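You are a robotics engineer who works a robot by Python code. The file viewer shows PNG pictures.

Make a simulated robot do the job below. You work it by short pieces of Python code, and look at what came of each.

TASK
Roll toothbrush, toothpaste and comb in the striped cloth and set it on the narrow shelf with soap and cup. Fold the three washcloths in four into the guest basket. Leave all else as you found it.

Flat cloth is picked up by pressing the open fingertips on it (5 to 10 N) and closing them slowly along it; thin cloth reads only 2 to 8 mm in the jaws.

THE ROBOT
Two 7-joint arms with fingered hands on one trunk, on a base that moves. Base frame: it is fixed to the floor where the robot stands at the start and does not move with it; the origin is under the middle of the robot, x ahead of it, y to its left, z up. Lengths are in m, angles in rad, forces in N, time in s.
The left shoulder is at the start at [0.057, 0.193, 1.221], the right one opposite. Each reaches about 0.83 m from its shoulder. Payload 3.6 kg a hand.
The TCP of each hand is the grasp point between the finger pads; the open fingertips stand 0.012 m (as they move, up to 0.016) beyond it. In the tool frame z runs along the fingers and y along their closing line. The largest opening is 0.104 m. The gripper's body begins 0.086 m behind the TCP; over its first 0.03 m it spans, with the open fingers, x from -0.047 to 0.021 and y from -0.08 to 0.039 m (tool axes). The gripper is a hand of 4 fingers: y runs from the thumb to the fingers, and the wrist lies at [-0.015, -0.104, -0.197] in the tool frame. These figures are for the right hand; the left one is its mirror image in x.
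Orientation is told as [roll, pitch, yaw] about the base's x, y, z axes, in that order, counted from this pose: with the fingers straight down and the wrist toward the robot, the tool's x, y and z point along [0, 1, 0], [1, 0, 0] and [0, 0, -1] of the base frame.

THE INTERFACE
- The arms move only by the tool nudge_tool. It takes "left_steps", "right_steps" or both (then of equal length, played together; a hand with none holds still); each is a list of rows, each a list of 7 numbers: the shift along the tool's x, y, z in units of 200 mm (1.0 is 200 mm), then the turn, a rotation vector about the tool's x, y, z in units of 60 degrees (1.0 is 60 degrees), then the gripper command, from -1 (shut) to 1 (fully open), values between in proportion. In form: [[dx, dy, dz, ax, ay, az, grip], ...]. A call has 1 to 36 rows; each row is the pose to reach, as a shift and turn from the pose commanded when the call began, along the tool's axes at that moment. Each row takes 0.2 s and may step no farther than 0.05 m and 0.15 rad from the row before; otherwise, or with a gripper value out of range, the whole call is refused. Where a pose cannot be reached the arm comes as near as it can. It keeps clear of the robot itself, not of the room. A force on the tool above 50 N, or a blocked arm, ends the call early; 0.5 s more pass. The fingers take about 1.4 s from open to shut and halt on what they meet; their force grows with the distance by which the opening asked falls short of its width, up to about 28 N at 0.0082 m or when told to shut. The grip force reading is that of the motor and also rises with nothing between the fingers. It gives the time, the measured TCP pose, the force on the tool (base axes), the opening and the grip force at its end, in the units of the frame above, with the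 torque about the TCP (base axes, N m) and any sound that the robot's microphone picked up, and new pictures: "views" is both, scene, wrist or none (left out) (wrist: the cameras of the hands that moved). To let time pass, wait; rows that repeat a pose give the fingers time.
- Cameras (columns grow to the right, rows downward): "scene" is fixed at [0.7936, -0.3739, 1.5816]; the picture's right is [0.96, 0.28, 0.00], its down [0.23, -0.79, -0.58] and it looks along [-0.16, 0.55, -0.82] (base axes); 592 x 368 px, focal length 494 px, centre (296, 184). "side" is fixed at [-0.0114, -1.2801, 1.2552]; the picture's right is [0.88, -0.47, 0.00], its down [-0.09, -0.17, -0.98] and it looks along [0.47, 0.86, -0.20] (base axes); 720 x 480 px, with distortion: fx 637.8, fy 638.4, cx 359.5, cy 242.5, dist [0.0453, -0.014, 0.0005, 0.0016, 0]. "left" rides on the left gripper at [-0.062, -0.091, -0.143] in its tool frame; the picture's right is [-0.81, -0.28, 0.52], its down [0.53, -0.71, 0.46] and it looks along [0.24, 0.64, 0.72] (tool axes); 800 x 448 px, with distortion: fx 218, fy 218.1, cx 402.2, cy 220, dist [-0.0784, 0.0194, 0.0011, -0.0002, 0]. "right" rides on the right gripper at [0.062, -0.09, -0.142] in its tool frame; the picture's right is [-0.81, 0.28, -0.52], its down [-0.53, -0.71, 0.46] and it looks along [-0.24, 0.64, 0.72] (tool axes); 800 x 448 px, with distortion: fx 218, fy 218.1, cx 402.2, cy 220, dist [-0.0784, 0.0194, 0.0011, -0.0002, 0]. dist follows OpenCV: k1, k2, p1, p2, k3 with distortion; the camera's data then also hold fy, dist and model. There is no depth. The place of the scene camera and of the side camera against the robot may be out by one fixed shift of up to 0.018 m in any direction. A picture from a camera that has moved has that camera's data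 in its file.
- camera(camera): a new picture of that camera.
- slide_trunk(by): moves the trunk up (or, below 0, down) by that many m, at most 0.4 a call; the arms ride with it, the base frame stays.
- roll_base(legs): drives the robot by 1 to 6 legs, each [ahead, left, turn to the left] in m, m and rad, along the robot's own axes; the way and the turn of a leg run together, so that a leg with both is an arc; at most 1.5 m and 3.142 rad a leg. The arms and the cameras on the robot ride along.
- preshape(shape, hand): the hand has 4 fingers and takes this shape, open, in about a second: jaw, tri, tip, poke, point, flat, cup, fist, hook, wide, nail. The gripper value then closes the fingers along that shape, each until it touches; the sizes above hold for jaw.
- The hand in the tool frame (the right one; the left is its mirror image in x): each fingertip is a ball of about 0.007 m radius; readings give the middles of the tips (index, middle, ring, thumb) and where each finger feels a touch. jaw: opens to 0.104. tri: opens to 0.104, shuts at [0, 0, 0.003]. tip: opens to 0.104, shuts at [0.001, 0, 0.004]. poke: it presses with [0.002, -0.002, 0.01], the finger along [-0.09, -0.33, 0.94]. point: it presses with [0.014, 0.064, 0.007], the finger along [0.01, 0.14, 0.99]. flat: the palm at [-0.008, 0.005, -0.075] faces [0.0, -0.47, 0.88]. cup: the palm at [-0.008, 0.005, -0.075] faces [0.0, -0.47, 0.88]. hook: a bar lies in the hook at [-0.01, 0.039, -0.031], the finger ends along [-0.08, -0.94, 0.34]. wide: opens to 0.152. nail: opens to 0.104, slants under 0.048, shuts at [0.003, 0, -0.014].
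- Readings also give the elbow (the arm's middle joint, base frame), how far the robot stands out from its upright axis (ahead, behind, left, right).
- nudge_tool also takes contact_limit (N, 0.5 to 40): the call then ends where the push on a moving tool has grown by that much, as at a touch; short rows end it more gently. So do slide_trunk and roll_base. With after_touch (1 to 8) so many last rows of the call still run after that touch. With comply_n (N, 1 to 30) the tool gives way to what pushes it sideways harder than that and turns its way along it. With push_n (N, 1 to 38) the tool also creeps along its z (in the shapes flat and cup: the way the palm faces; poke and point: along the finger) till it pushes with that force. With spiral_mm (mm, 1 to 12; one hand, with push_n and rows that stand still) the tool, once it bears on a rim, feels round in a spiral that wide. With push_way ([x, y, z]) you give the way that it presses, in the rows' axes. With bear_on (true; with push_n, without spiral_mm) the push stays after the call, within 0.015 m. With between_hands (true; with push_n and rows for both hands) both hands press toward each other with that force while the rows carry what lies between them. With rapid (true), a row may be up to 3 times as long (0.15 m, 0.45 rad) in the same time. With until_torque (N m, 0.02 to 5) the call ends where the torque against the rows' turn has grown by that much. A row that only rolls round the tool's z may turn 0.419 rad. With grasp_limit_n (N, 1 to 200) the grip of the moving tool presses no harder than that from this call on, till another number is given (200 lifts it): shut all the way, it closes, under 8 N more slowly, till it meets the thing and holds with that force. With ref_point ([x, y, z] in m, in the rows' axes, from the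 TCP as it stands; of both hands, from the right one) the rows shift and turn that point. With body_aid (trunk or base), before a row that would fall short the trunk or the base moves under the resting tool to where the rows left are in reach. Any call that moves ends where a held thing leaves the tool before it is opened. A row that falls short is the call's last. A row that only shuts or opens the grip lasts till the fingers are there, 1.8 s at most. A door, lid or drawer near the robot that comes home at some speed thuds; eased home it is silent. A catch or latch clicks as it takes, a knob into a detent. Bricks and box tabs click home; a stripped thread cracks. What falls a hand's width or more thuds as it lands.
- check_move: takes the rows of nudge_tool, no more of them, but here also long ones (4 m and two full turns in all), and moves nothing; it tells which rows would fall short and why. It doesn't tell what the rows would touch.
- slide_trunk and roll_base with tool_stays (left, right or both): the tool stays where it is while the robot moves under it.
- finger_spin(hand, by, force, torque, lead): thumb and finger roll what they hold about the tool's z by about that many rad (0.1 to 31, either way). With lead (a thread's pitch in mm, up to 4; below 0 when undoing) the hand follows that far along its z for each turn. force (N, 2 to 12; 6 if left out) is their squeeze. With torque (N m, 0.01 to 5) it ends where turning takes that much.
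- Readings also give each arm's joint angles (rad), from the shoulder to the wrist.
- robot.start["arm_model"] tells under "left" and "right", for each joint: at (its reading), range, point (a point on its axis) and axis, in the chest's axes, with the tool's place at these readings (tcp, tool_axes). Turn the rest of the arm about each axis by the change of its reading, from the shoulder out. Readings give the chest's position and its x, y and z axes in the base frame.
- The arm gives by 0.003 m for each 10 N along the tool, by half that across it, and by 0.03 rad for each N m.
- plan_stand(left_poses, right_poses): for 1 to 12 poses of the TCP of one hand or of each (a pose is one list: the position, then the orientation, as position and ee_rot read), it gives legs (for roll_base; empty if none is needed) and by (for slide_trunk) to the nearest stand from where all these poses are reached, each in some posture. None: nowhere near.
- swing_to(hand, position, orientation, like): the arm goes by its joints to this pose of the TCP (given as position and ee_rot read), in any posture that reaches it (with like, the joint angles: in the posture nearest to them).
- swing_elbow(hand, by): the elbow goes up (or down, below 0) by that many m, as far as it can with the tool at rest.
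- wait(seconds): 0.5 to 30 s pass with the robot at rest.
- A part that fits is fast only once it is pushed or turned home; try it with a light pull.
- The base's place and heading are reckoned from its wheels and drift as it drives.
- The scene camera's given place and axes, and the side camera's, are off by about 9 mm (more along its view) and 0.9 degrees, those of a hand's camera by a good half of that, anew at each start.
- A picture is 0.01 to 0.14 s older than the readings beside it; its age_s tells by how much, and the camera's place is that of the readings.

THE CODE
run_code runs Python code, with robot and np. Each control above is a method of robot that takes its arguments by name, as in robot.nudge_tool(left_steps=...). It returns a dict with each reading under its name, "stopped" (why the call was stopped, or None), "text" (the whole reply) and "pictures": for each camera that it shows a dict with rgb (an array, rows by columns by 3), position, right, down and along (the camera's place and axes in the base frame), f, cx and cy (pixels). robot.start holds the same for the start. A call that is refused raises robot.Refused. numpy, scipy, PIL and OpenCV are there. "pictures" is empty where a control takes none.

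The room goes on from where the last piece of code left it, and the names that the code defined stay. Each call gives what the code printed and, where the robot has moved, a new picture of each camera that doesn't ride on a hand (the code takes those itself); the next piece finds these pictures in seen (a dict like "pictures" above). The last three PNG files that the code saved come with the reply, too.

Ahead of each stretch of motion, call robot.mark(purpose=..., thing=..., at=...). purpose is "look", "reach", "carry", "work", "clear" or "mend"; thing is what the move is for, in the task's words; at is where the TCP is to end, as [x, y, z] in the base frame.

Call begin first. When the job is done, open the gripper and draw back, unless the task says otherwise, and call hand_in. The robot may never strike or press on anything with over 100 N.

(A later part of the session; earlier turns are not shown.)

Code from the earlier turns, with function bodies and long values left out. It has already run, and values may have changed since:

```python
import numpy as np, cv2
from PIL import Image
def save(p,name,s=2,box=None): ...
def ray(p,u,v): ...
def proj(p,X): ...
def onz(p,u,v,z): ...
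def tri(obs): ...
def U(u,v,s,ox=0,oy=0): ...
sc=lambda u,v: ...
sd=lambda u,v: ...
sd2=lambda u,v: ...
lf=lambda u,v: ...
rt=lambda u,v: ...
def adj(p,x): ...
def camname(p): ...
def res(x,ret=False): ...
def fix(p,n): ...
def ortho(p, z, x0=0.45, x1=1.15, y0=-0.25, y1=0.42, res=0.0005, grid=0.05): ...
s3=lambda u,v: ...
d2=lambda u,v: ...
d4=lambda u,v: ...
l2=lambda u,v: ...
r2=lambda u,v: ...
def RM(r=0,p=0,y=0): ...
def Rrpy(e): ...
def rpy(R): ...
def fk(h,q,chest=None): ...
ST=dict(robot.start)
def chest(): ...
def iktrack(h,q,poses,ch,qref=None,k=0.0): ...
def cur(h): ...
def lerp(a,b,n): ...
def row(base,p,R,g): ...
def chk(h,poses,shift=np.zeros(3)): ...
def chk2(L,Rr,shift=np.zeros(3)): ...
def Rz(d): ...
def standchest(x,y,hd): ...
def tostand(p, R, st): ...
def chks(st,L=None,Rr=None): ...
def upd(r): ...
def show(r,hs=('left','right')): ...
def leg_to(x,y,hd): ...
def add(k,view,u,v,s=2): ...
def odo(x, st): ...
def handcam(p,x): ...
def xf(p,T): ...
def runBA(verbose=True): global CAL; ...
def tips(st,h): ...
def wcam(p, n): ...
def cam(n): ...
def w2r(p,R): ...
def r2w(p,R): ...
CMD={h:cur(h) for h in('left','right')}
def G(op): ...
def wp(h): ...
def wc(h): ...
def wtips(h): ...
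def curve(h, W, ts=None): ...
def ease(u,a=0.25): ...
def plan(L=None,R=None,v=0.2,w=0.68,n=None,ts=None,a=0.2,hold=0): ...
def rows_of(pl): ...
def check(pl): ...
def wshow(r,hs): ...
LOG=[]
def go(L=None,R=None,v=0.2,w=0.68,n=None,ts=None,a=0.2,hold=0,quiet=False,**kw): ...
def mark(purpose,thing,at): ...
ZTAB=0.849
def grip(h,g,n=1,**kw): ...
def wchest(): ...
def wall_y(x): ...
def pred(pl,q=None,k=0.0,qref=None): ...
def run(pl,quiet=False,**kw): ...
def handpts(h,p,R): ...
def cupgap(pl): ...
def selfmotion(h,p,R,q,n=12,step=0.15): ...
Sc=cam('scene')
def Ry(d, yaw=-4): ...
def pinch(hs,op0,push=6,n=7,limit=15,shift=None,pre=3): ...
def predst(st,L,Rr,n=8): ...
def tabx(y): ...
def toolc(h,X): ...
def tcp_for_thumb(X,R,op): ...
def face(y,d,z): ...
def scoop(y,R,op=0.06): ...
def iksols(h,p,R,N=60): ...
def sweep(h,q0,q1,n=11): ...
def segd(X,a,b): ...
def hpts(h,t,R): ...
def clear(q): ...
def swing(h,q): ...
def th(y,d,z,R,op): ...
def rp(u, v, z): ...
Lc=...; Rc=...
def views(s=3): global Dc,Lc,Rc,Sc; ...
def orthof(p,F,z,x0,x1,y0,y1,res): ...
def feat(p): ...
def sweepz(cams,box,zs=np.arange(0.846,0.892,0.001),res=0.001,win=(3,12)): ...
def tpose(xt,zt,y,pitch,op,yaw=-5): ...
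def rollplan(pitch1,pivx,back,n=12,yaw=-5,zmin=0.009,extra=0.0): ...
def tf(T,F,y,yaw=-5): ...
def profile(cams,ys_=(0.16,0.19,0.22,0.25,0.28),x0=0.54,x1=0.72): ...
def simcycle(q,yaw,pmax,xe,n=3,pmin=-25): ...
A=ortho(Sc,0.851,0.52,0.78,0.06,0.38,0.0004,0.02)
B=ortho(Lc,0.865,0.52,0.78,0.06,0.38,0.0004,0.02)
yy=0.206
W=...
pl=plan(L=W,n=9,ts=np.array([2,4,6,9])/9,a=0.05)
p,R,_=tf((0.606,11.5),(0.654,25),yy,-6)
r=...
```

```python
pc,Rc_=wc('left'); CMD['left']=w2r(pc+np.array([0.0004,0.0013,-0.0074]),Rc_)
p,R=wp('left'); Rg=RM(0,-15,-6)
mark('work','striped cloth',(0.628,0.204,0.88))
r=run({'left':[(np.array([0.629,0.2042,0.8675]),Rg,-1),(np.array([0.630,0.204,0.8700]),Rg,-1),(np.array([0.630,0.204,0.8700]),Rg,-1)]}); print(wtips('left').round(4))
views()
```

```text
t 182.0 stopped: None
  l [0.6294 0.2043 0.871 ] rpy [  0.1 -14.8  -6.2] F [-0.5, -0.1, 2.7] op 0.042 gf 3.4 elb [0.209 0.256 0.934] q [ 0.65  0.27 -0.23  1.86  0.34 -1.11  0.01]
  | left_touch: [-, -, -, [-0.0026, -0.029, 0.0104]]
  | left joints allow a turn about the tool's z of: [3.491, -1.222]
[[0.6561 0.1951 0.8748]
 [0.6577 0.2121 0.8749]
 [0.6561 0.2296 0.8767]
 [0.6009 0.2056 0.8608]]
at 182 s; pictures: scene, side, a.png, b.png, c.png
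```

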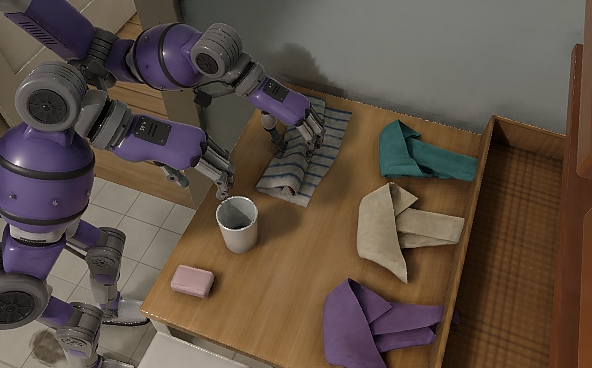

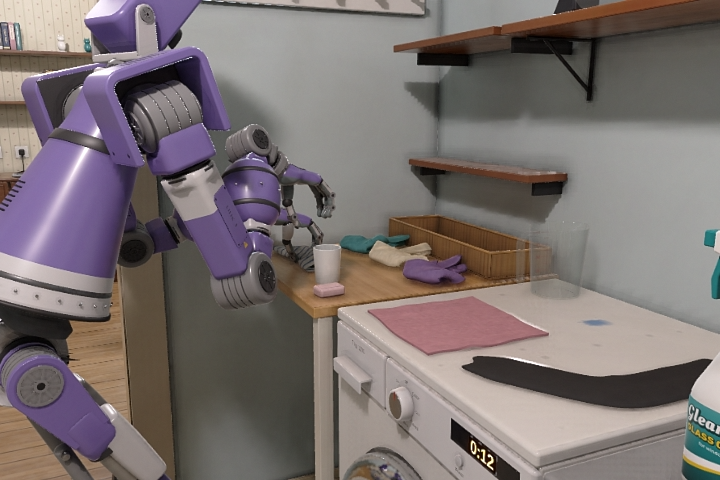

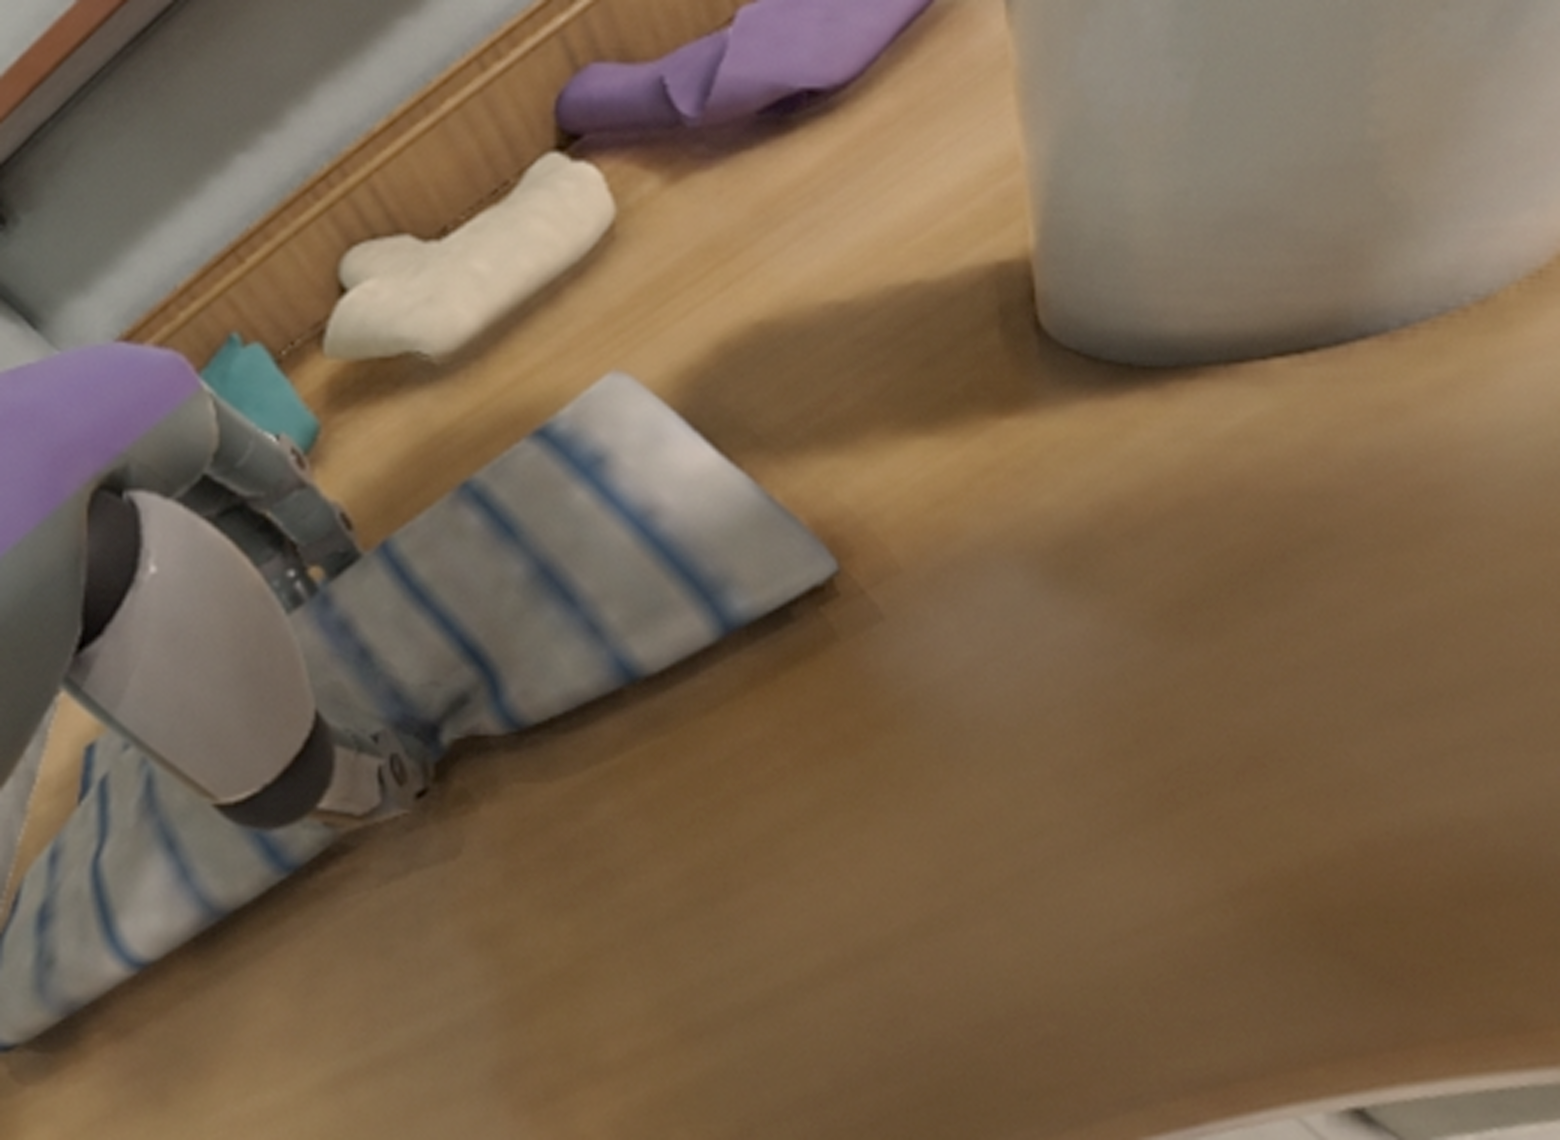

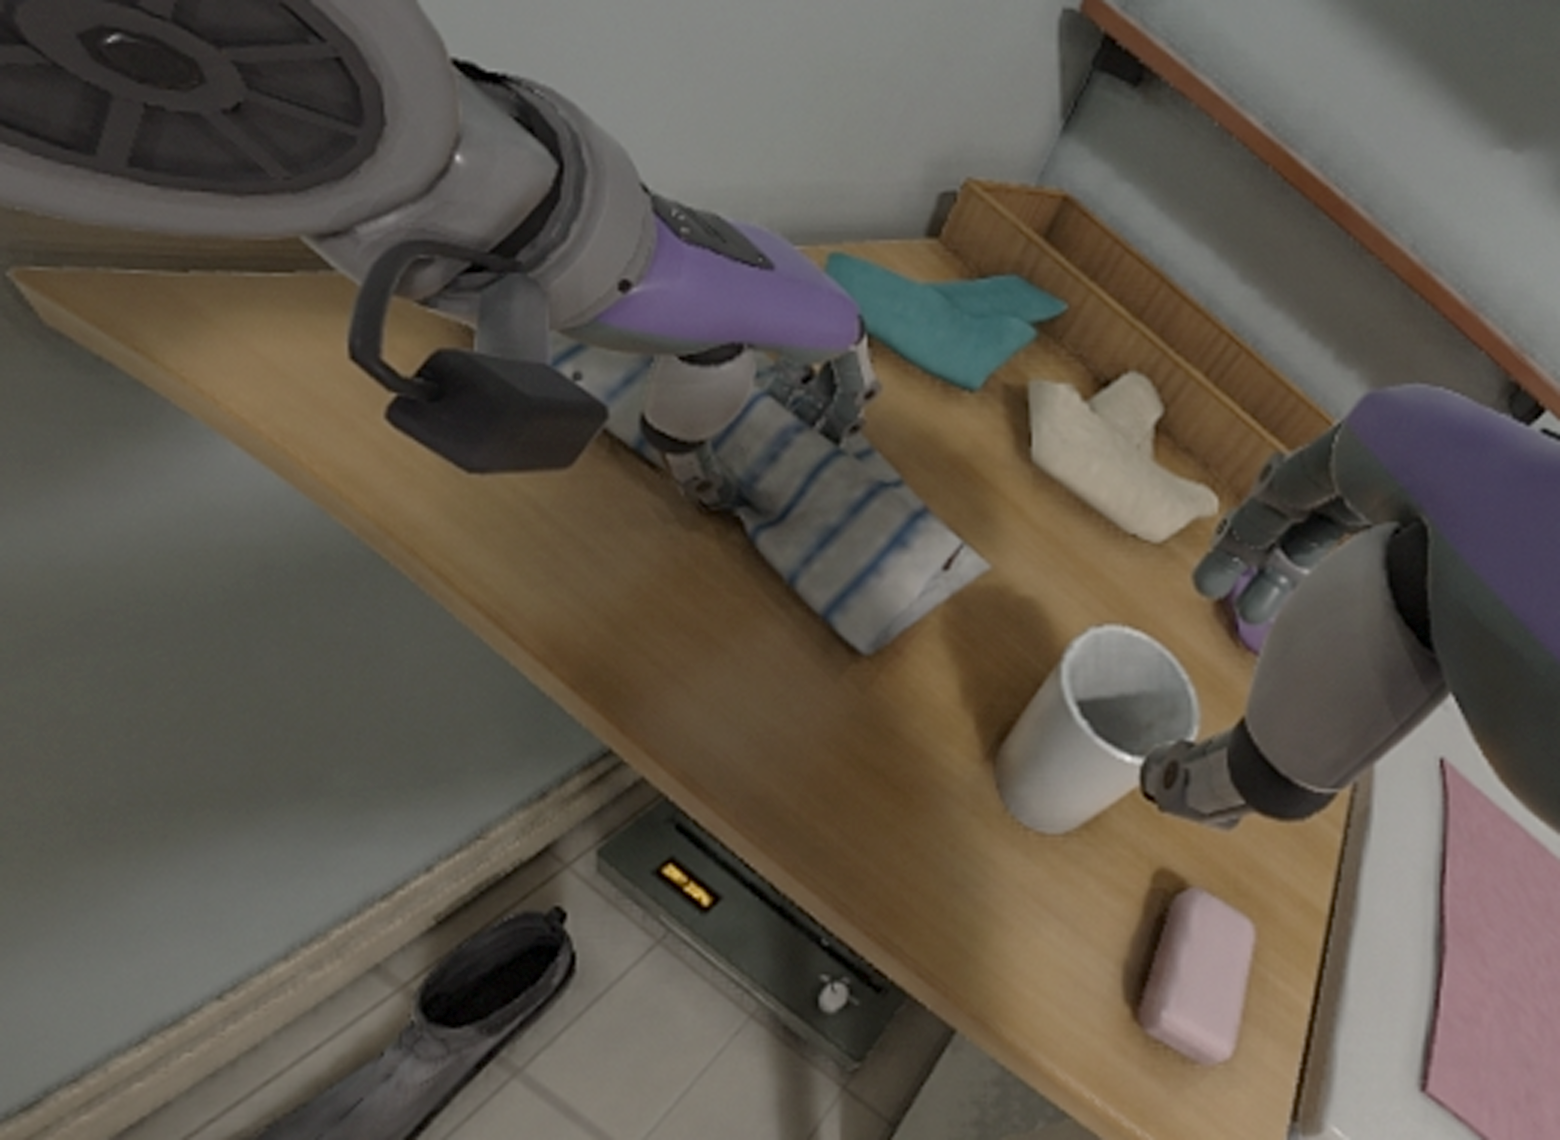

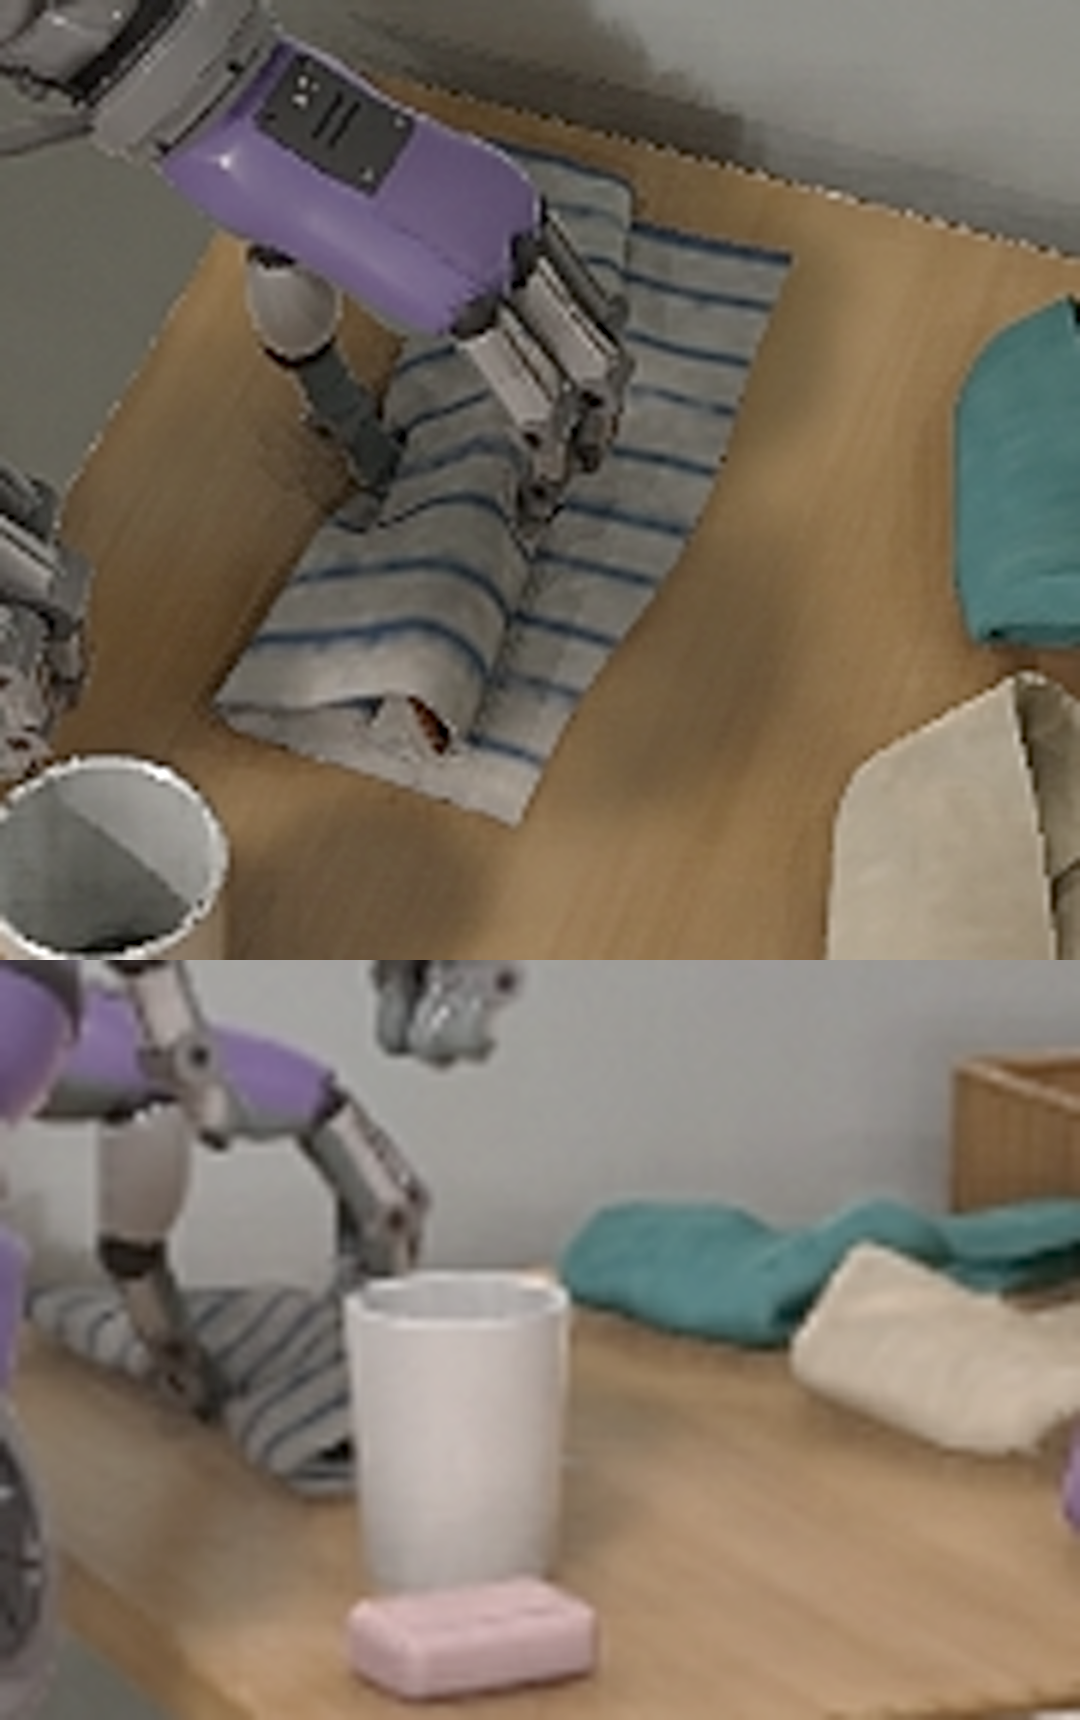

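```python
pl=rollplan(45,0.651,0.031,n=11,yaw=-6,zmin=0.012,extra=0.001)
for p,R,g in pl['left'][::2]: print(p.round(4),((p+np.array(ST['left_fingertips'])@R.T)[[0,3]][:,[0,2]]-[0,ZTAB]).round(4).tolist())
pred(pl)
if check(pl):
    mark('work','striped cloth',pl['left'][-1][0])
    r=run(pl); print(wtips('left').round(4))
views()
```

```text
[0.6292 0.2043 0.8716] [[0.656, 0.0257], [0.6004, 0.013]]
[0.628  0.2044 0.8755] [[0.6549, 0.0241], [0.5979, 0.0228]]
[0.6274 0.2045 0.8789] [[0.6529, 0.021], [0.5972, 0.0334]]
[0.6273 0.2045 0.8807] [[0.65, 0.0168], [0.5988, 0.0422]]
[0.6274 0.2045 0.8809] [[0.646, 0.012], [0.6022, 0.0488]]
[0.6274 0.2045 0.8829] [[0.6438, 0.012], [0.6042, 0.0534]]
left end q [ 1.45  0.03 -0.44  0.7   0.39 -1.83 -0.06] err 0.0001 elbow end [0.405 0.215 1.089] min wall gap elbow 0.075 wrist 0.089 min elbow z 0.937
check 11 rows: every row is in reach
t 184.8 stopped: None
  l [0.6274 0.2035 0.883 ] rpy [ 0.1 45.1 -5.8] F [-1.0, -0.5, 0.6] op 0.0204 gf 3.5 elb [0.406 0.239 1.1  ] q [ 1.5   0.11 -0.74  0.72  0.7  -1.78  0.05]
  | left joints allow a turn about the tool's z of: [0.349, -0.873]
[[0.636  0.1963 0.8691]
 [0.638  0.2139 0.8686]
 [0.6393 0.2299 0.8737]
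 [0.6162 0.2039 0.8925]]
at 185 s; pictures: scene, side, a.png, b.png, c.png
```

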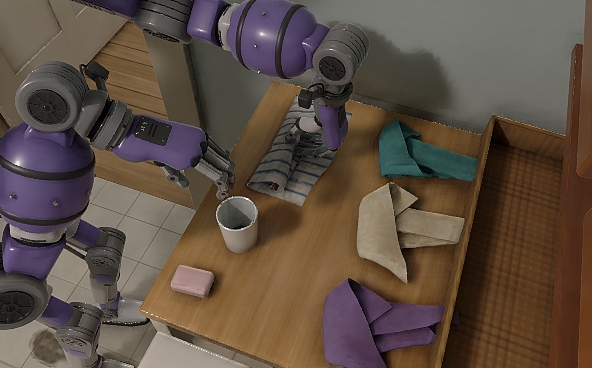

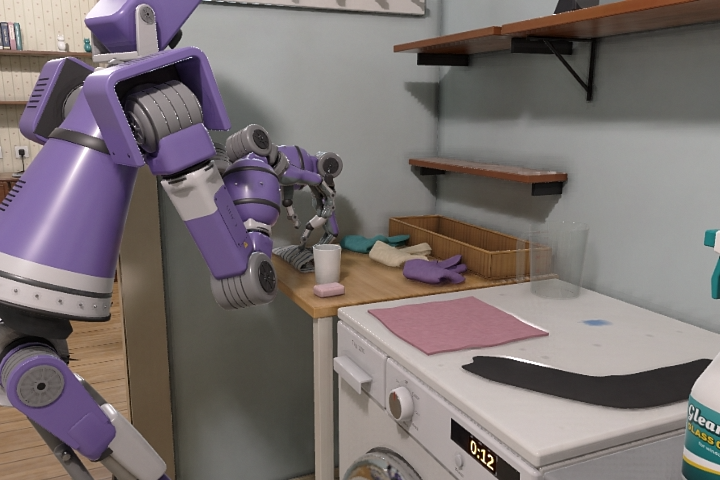

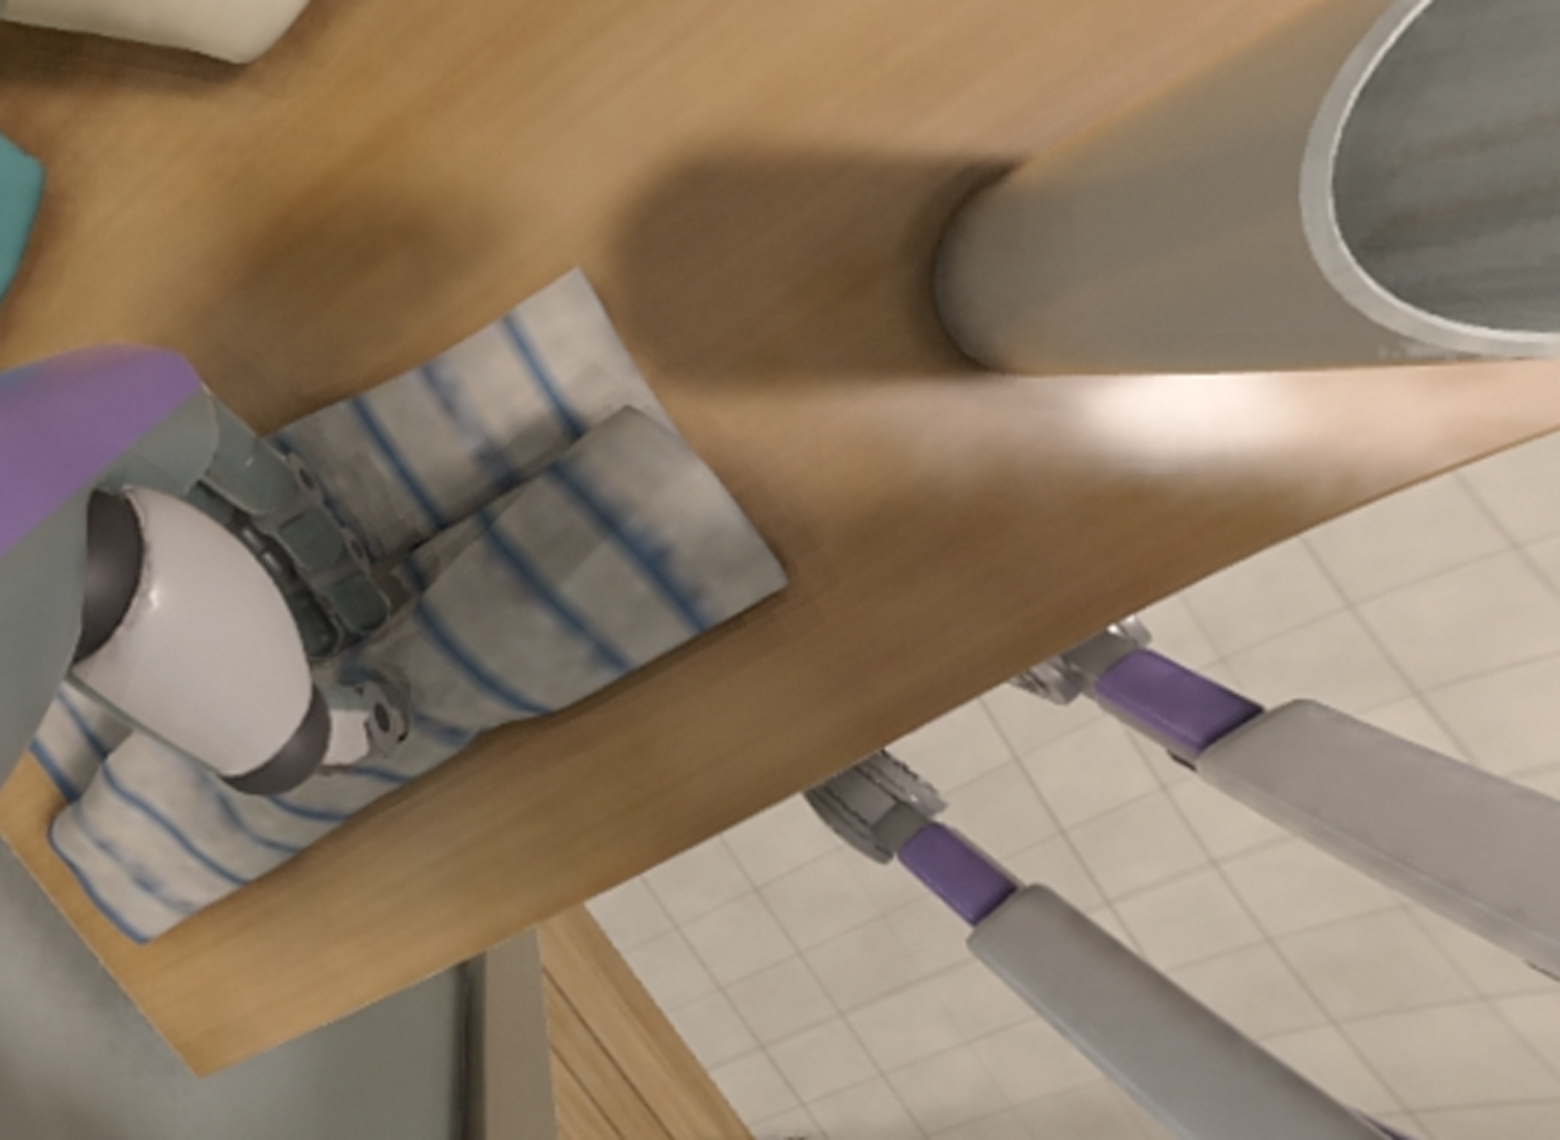

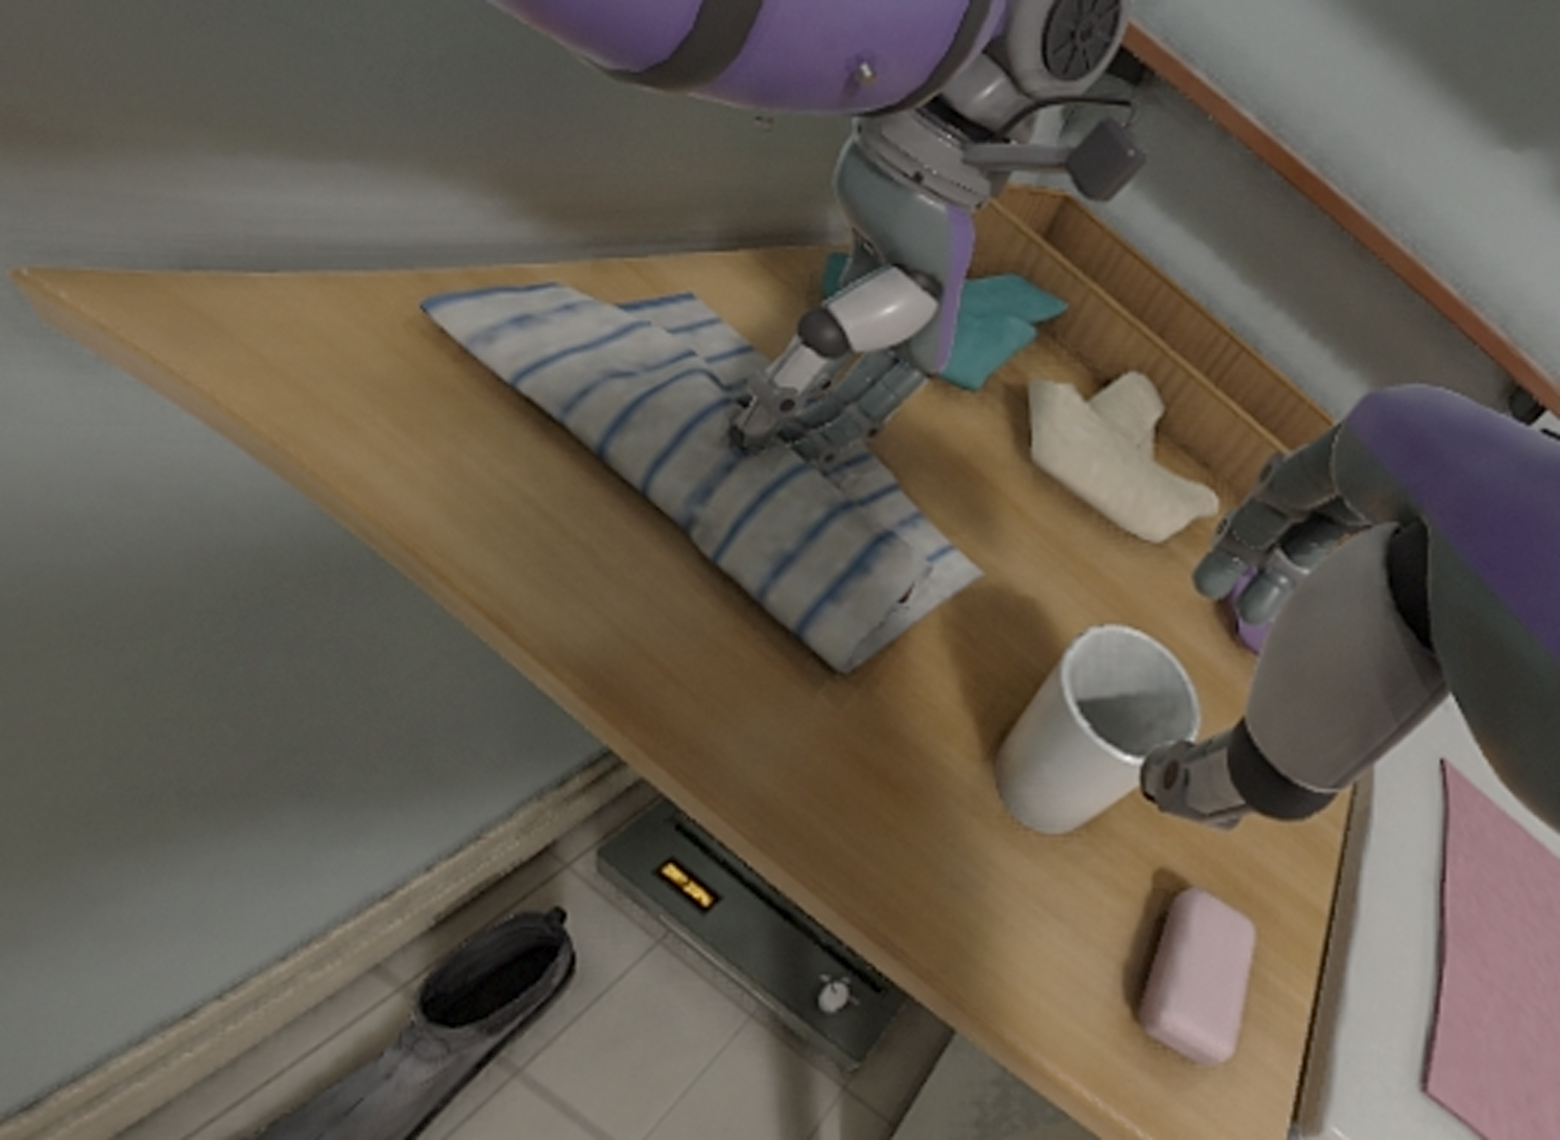

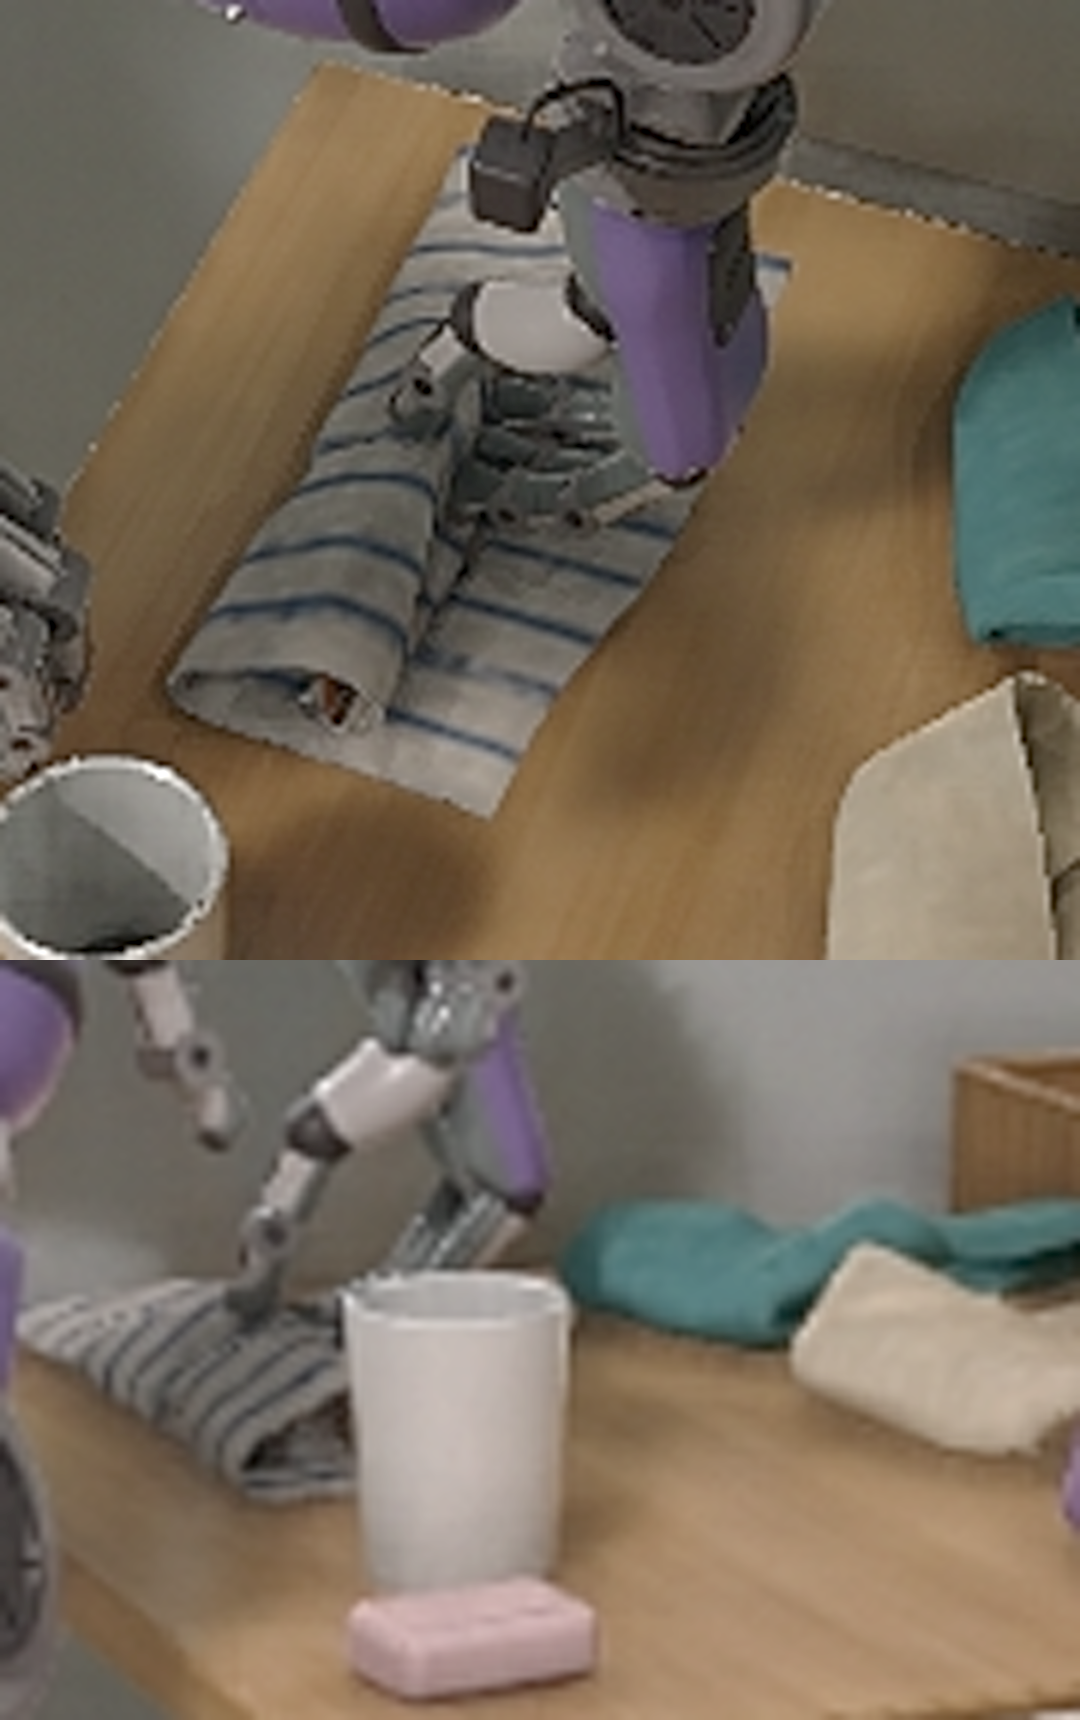

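```python
def camavg(n,k=8):
    ps=[cam(n) for i in range(k)]; q=dict(ps[0]); q['rgb']=np.mean([p['rgb'].astype('f4') for p in ps],0); return q
def zoom(p,box,s,gam=0.6,lo=0,hi=255):
    im=p['rgb'][box[1]:box[3],box[0]:box[2]].astype('f4'); im=cv2.resize(im,None,fx=s,fy=s,interpolation=cv2.INTER_LANCZOS4)
    return (255*np.clip((im-lo)/(hi-lo),0,1)**gam).astype('u1')
Da=camavg('side'); Sa=camavg('scene'); Ra=camavg('right',4)
Image.fromarray(zoom(Da,(285,245,325,278),28,0.6,0,200)).save('a.png')
Image.fromarray(zoom(Sa,(243,165,303,205),20,0.7,0,200)).save('b.png')
Image.fromarray(zoom(Ra,(265,205,335,270),16,0.7,0,200)).save('c.png')
print(LOG[43]['text'])
```

```text
clock: 105.4
left_position: [0.5766, 0.2987, 0.8603]
left_ee_rot: [0.004, -0.005, 0.103]
left_ft_force: [2.2, 3.1, 4.7]
left_mean force: [0.15, 0.07, 4.55]
left_wrist_torque: [0.0, 0.0, -0.03]
left_opening: 0.0097
left_grasp_force: 15.0
left_shape: jaw
left_fingertips: [[-0.0055, 0.008, 0.0018], [0.0109, 0.0093, 0.0018], [0.0272, 0.0096, -0.0002], [-0.0007, 0.0019, -0.0018]]
left_joint angles: [0.182, 0.511, 0.351, 2.152, 0.63, -1.365, -0.019]
left_elbow: [0.2043, 0.2533, 0.9544]
right_position: [0.5615, 0.1469, 0.8603]
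right_ee_rot: [-0.004, 0.0, 0.173]
right_ft_force: [0.5, 0.6, 1.4]
right_mean force: [0.39, -0.15, 4.93]
right_wrist_torque: [-0.01, -0.01, -0.01]
right_opening: 0.0107
right_grasp_force: 15.1
right_shape: jaw
right_fingertips: [[0.0053, 0.0077, 0.0019], [-0.0104, 0.012, 0.0023], [-0.0265, 0.0096, 0.0], [0.0014, -0.002, -0.0005]]
right_joint angles: [1.52, -0.213, -1.749, 1.614, -2.641, 1.702, -1.321]
right_elbow: [0.5617, -0.1565, 1.0853]
left joints allow a turn about the tool's z of: [3.665, -0.349]
right joints allow a turn about the tool's z of: [0.524, -1.396]
trunk travel left (down, up): [-0.45, 0.086]
robot x, y, heading: [0.227, -0.0992, 0.141]
stands out: [0.452, 0.26, 0.428, 0.26]
chest position: [0.2685, -0.0972, 1.2289]
chest axes: [[0.9099, 0.1309, -0.3936], [-0.1423, 0.9898, 0.0002], [0.3897, 0.0559, 0.9193]]
stops so far: 1
stopped in row 8 (right hand): the held thing left the tool; the commanded pose is now the measured one
at 188 s; pictures: a.png, b.png, c.png
```

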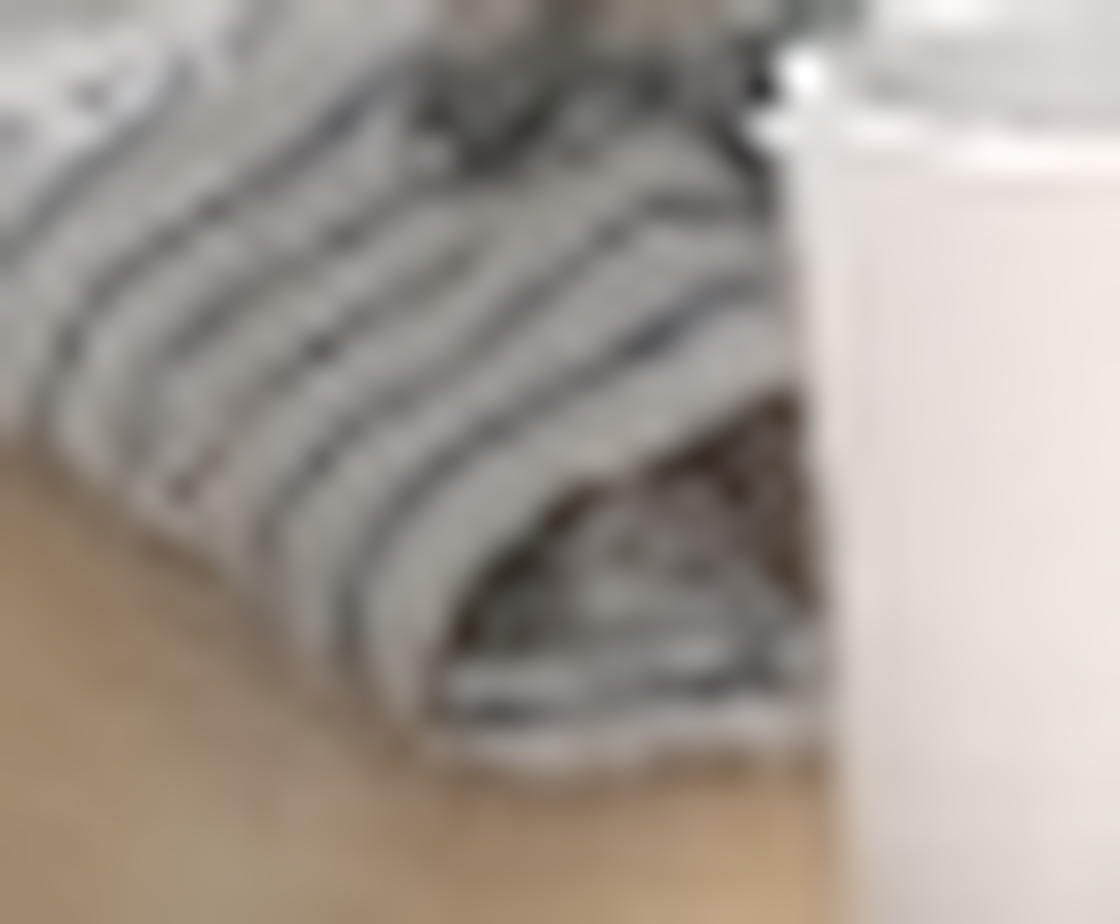

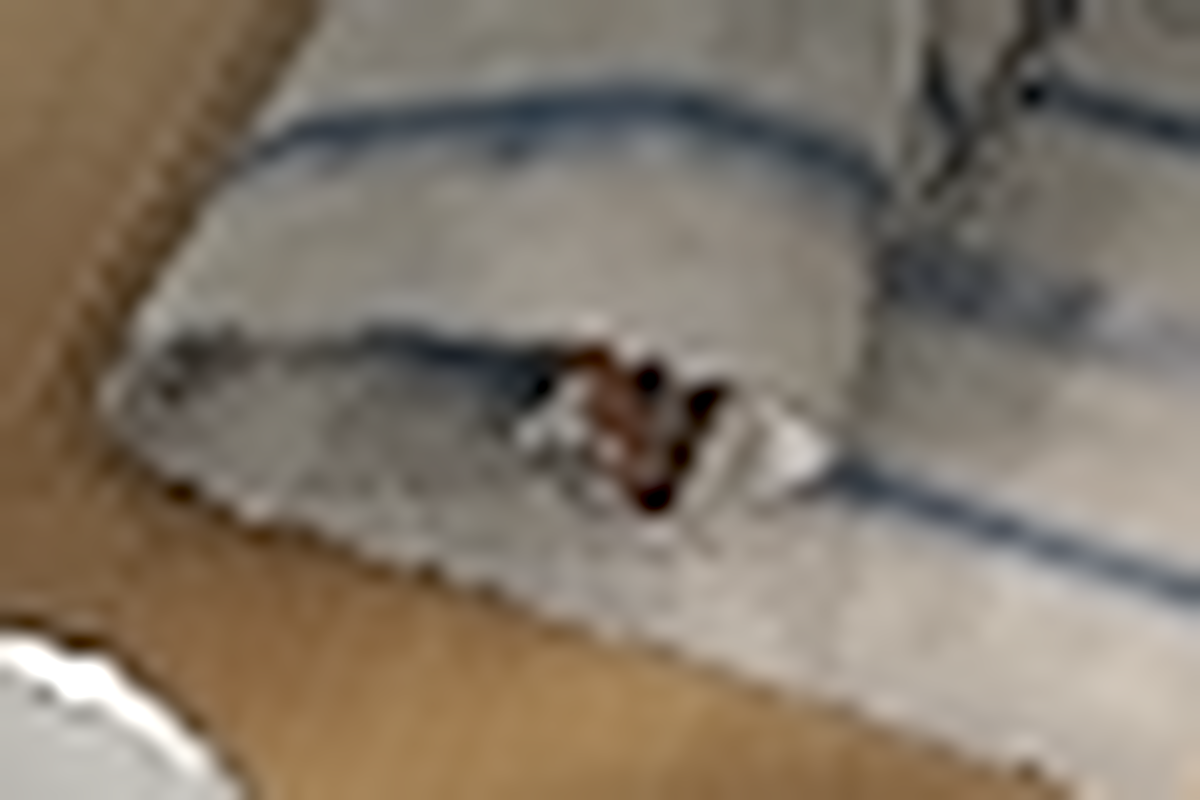

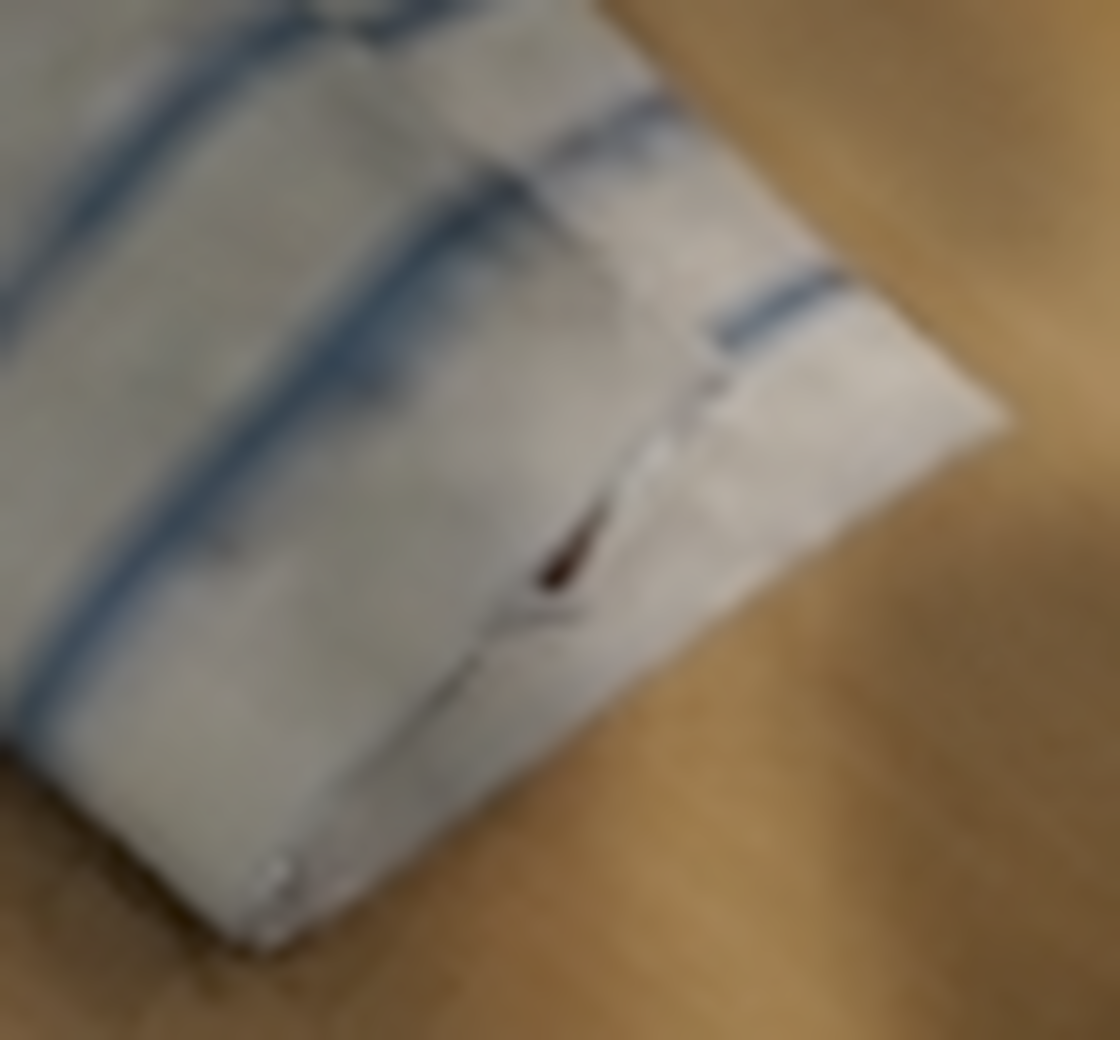

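```python
u6=Rz(-6)@[1,0,0]
p,R=wc('left')
W=[(p-u6*0.012+[0,0,-0.003],RM(0,44,-6),-1),(p-u6*0.034+[0,0,-0.004],RM(0,38,-5),-1)]
pl=plan(L=W,v=0.04); pred(pl)
if check(pl):
    mark('work','striped cloth',W[-1][0]); r=run(pl,contact_limit=5); print(wtips('left').round(4))
views()
```

```text
left end q [ 1.29  0.29 -0.69  1.22  0.72 -1.84  0.21] err 0.0002 elbow end [0.356 0.284 1.048] min wall gap elbow 0.044 wrist 0.094 min elbow z 1.048
check 6 rows: every row is in reach
t 190.4 stopped: None
  l [0.5944 0.2063 0.8786] rpy [ 0.  38.3 -4.9] F [0.7, 0.8, 2.1] op 0.0099 gf 3.7 elb [0.359 0.29  1.053] q [ 1.32  0.32 -0.75  1.22  0.78 -1.82  0.24]
  | left joints allow a turn about the tool's z of: [0.873, -1.571]
[[0.6005 0.2    0.8698]
 [0.6024 0.2164 0.8682]
 [0.6023 0.2331 0.8737]
 [0.5831 0.2077 0.8835]]
at 191 s; pictures: scene, side, a.png, b.png, c.png
```

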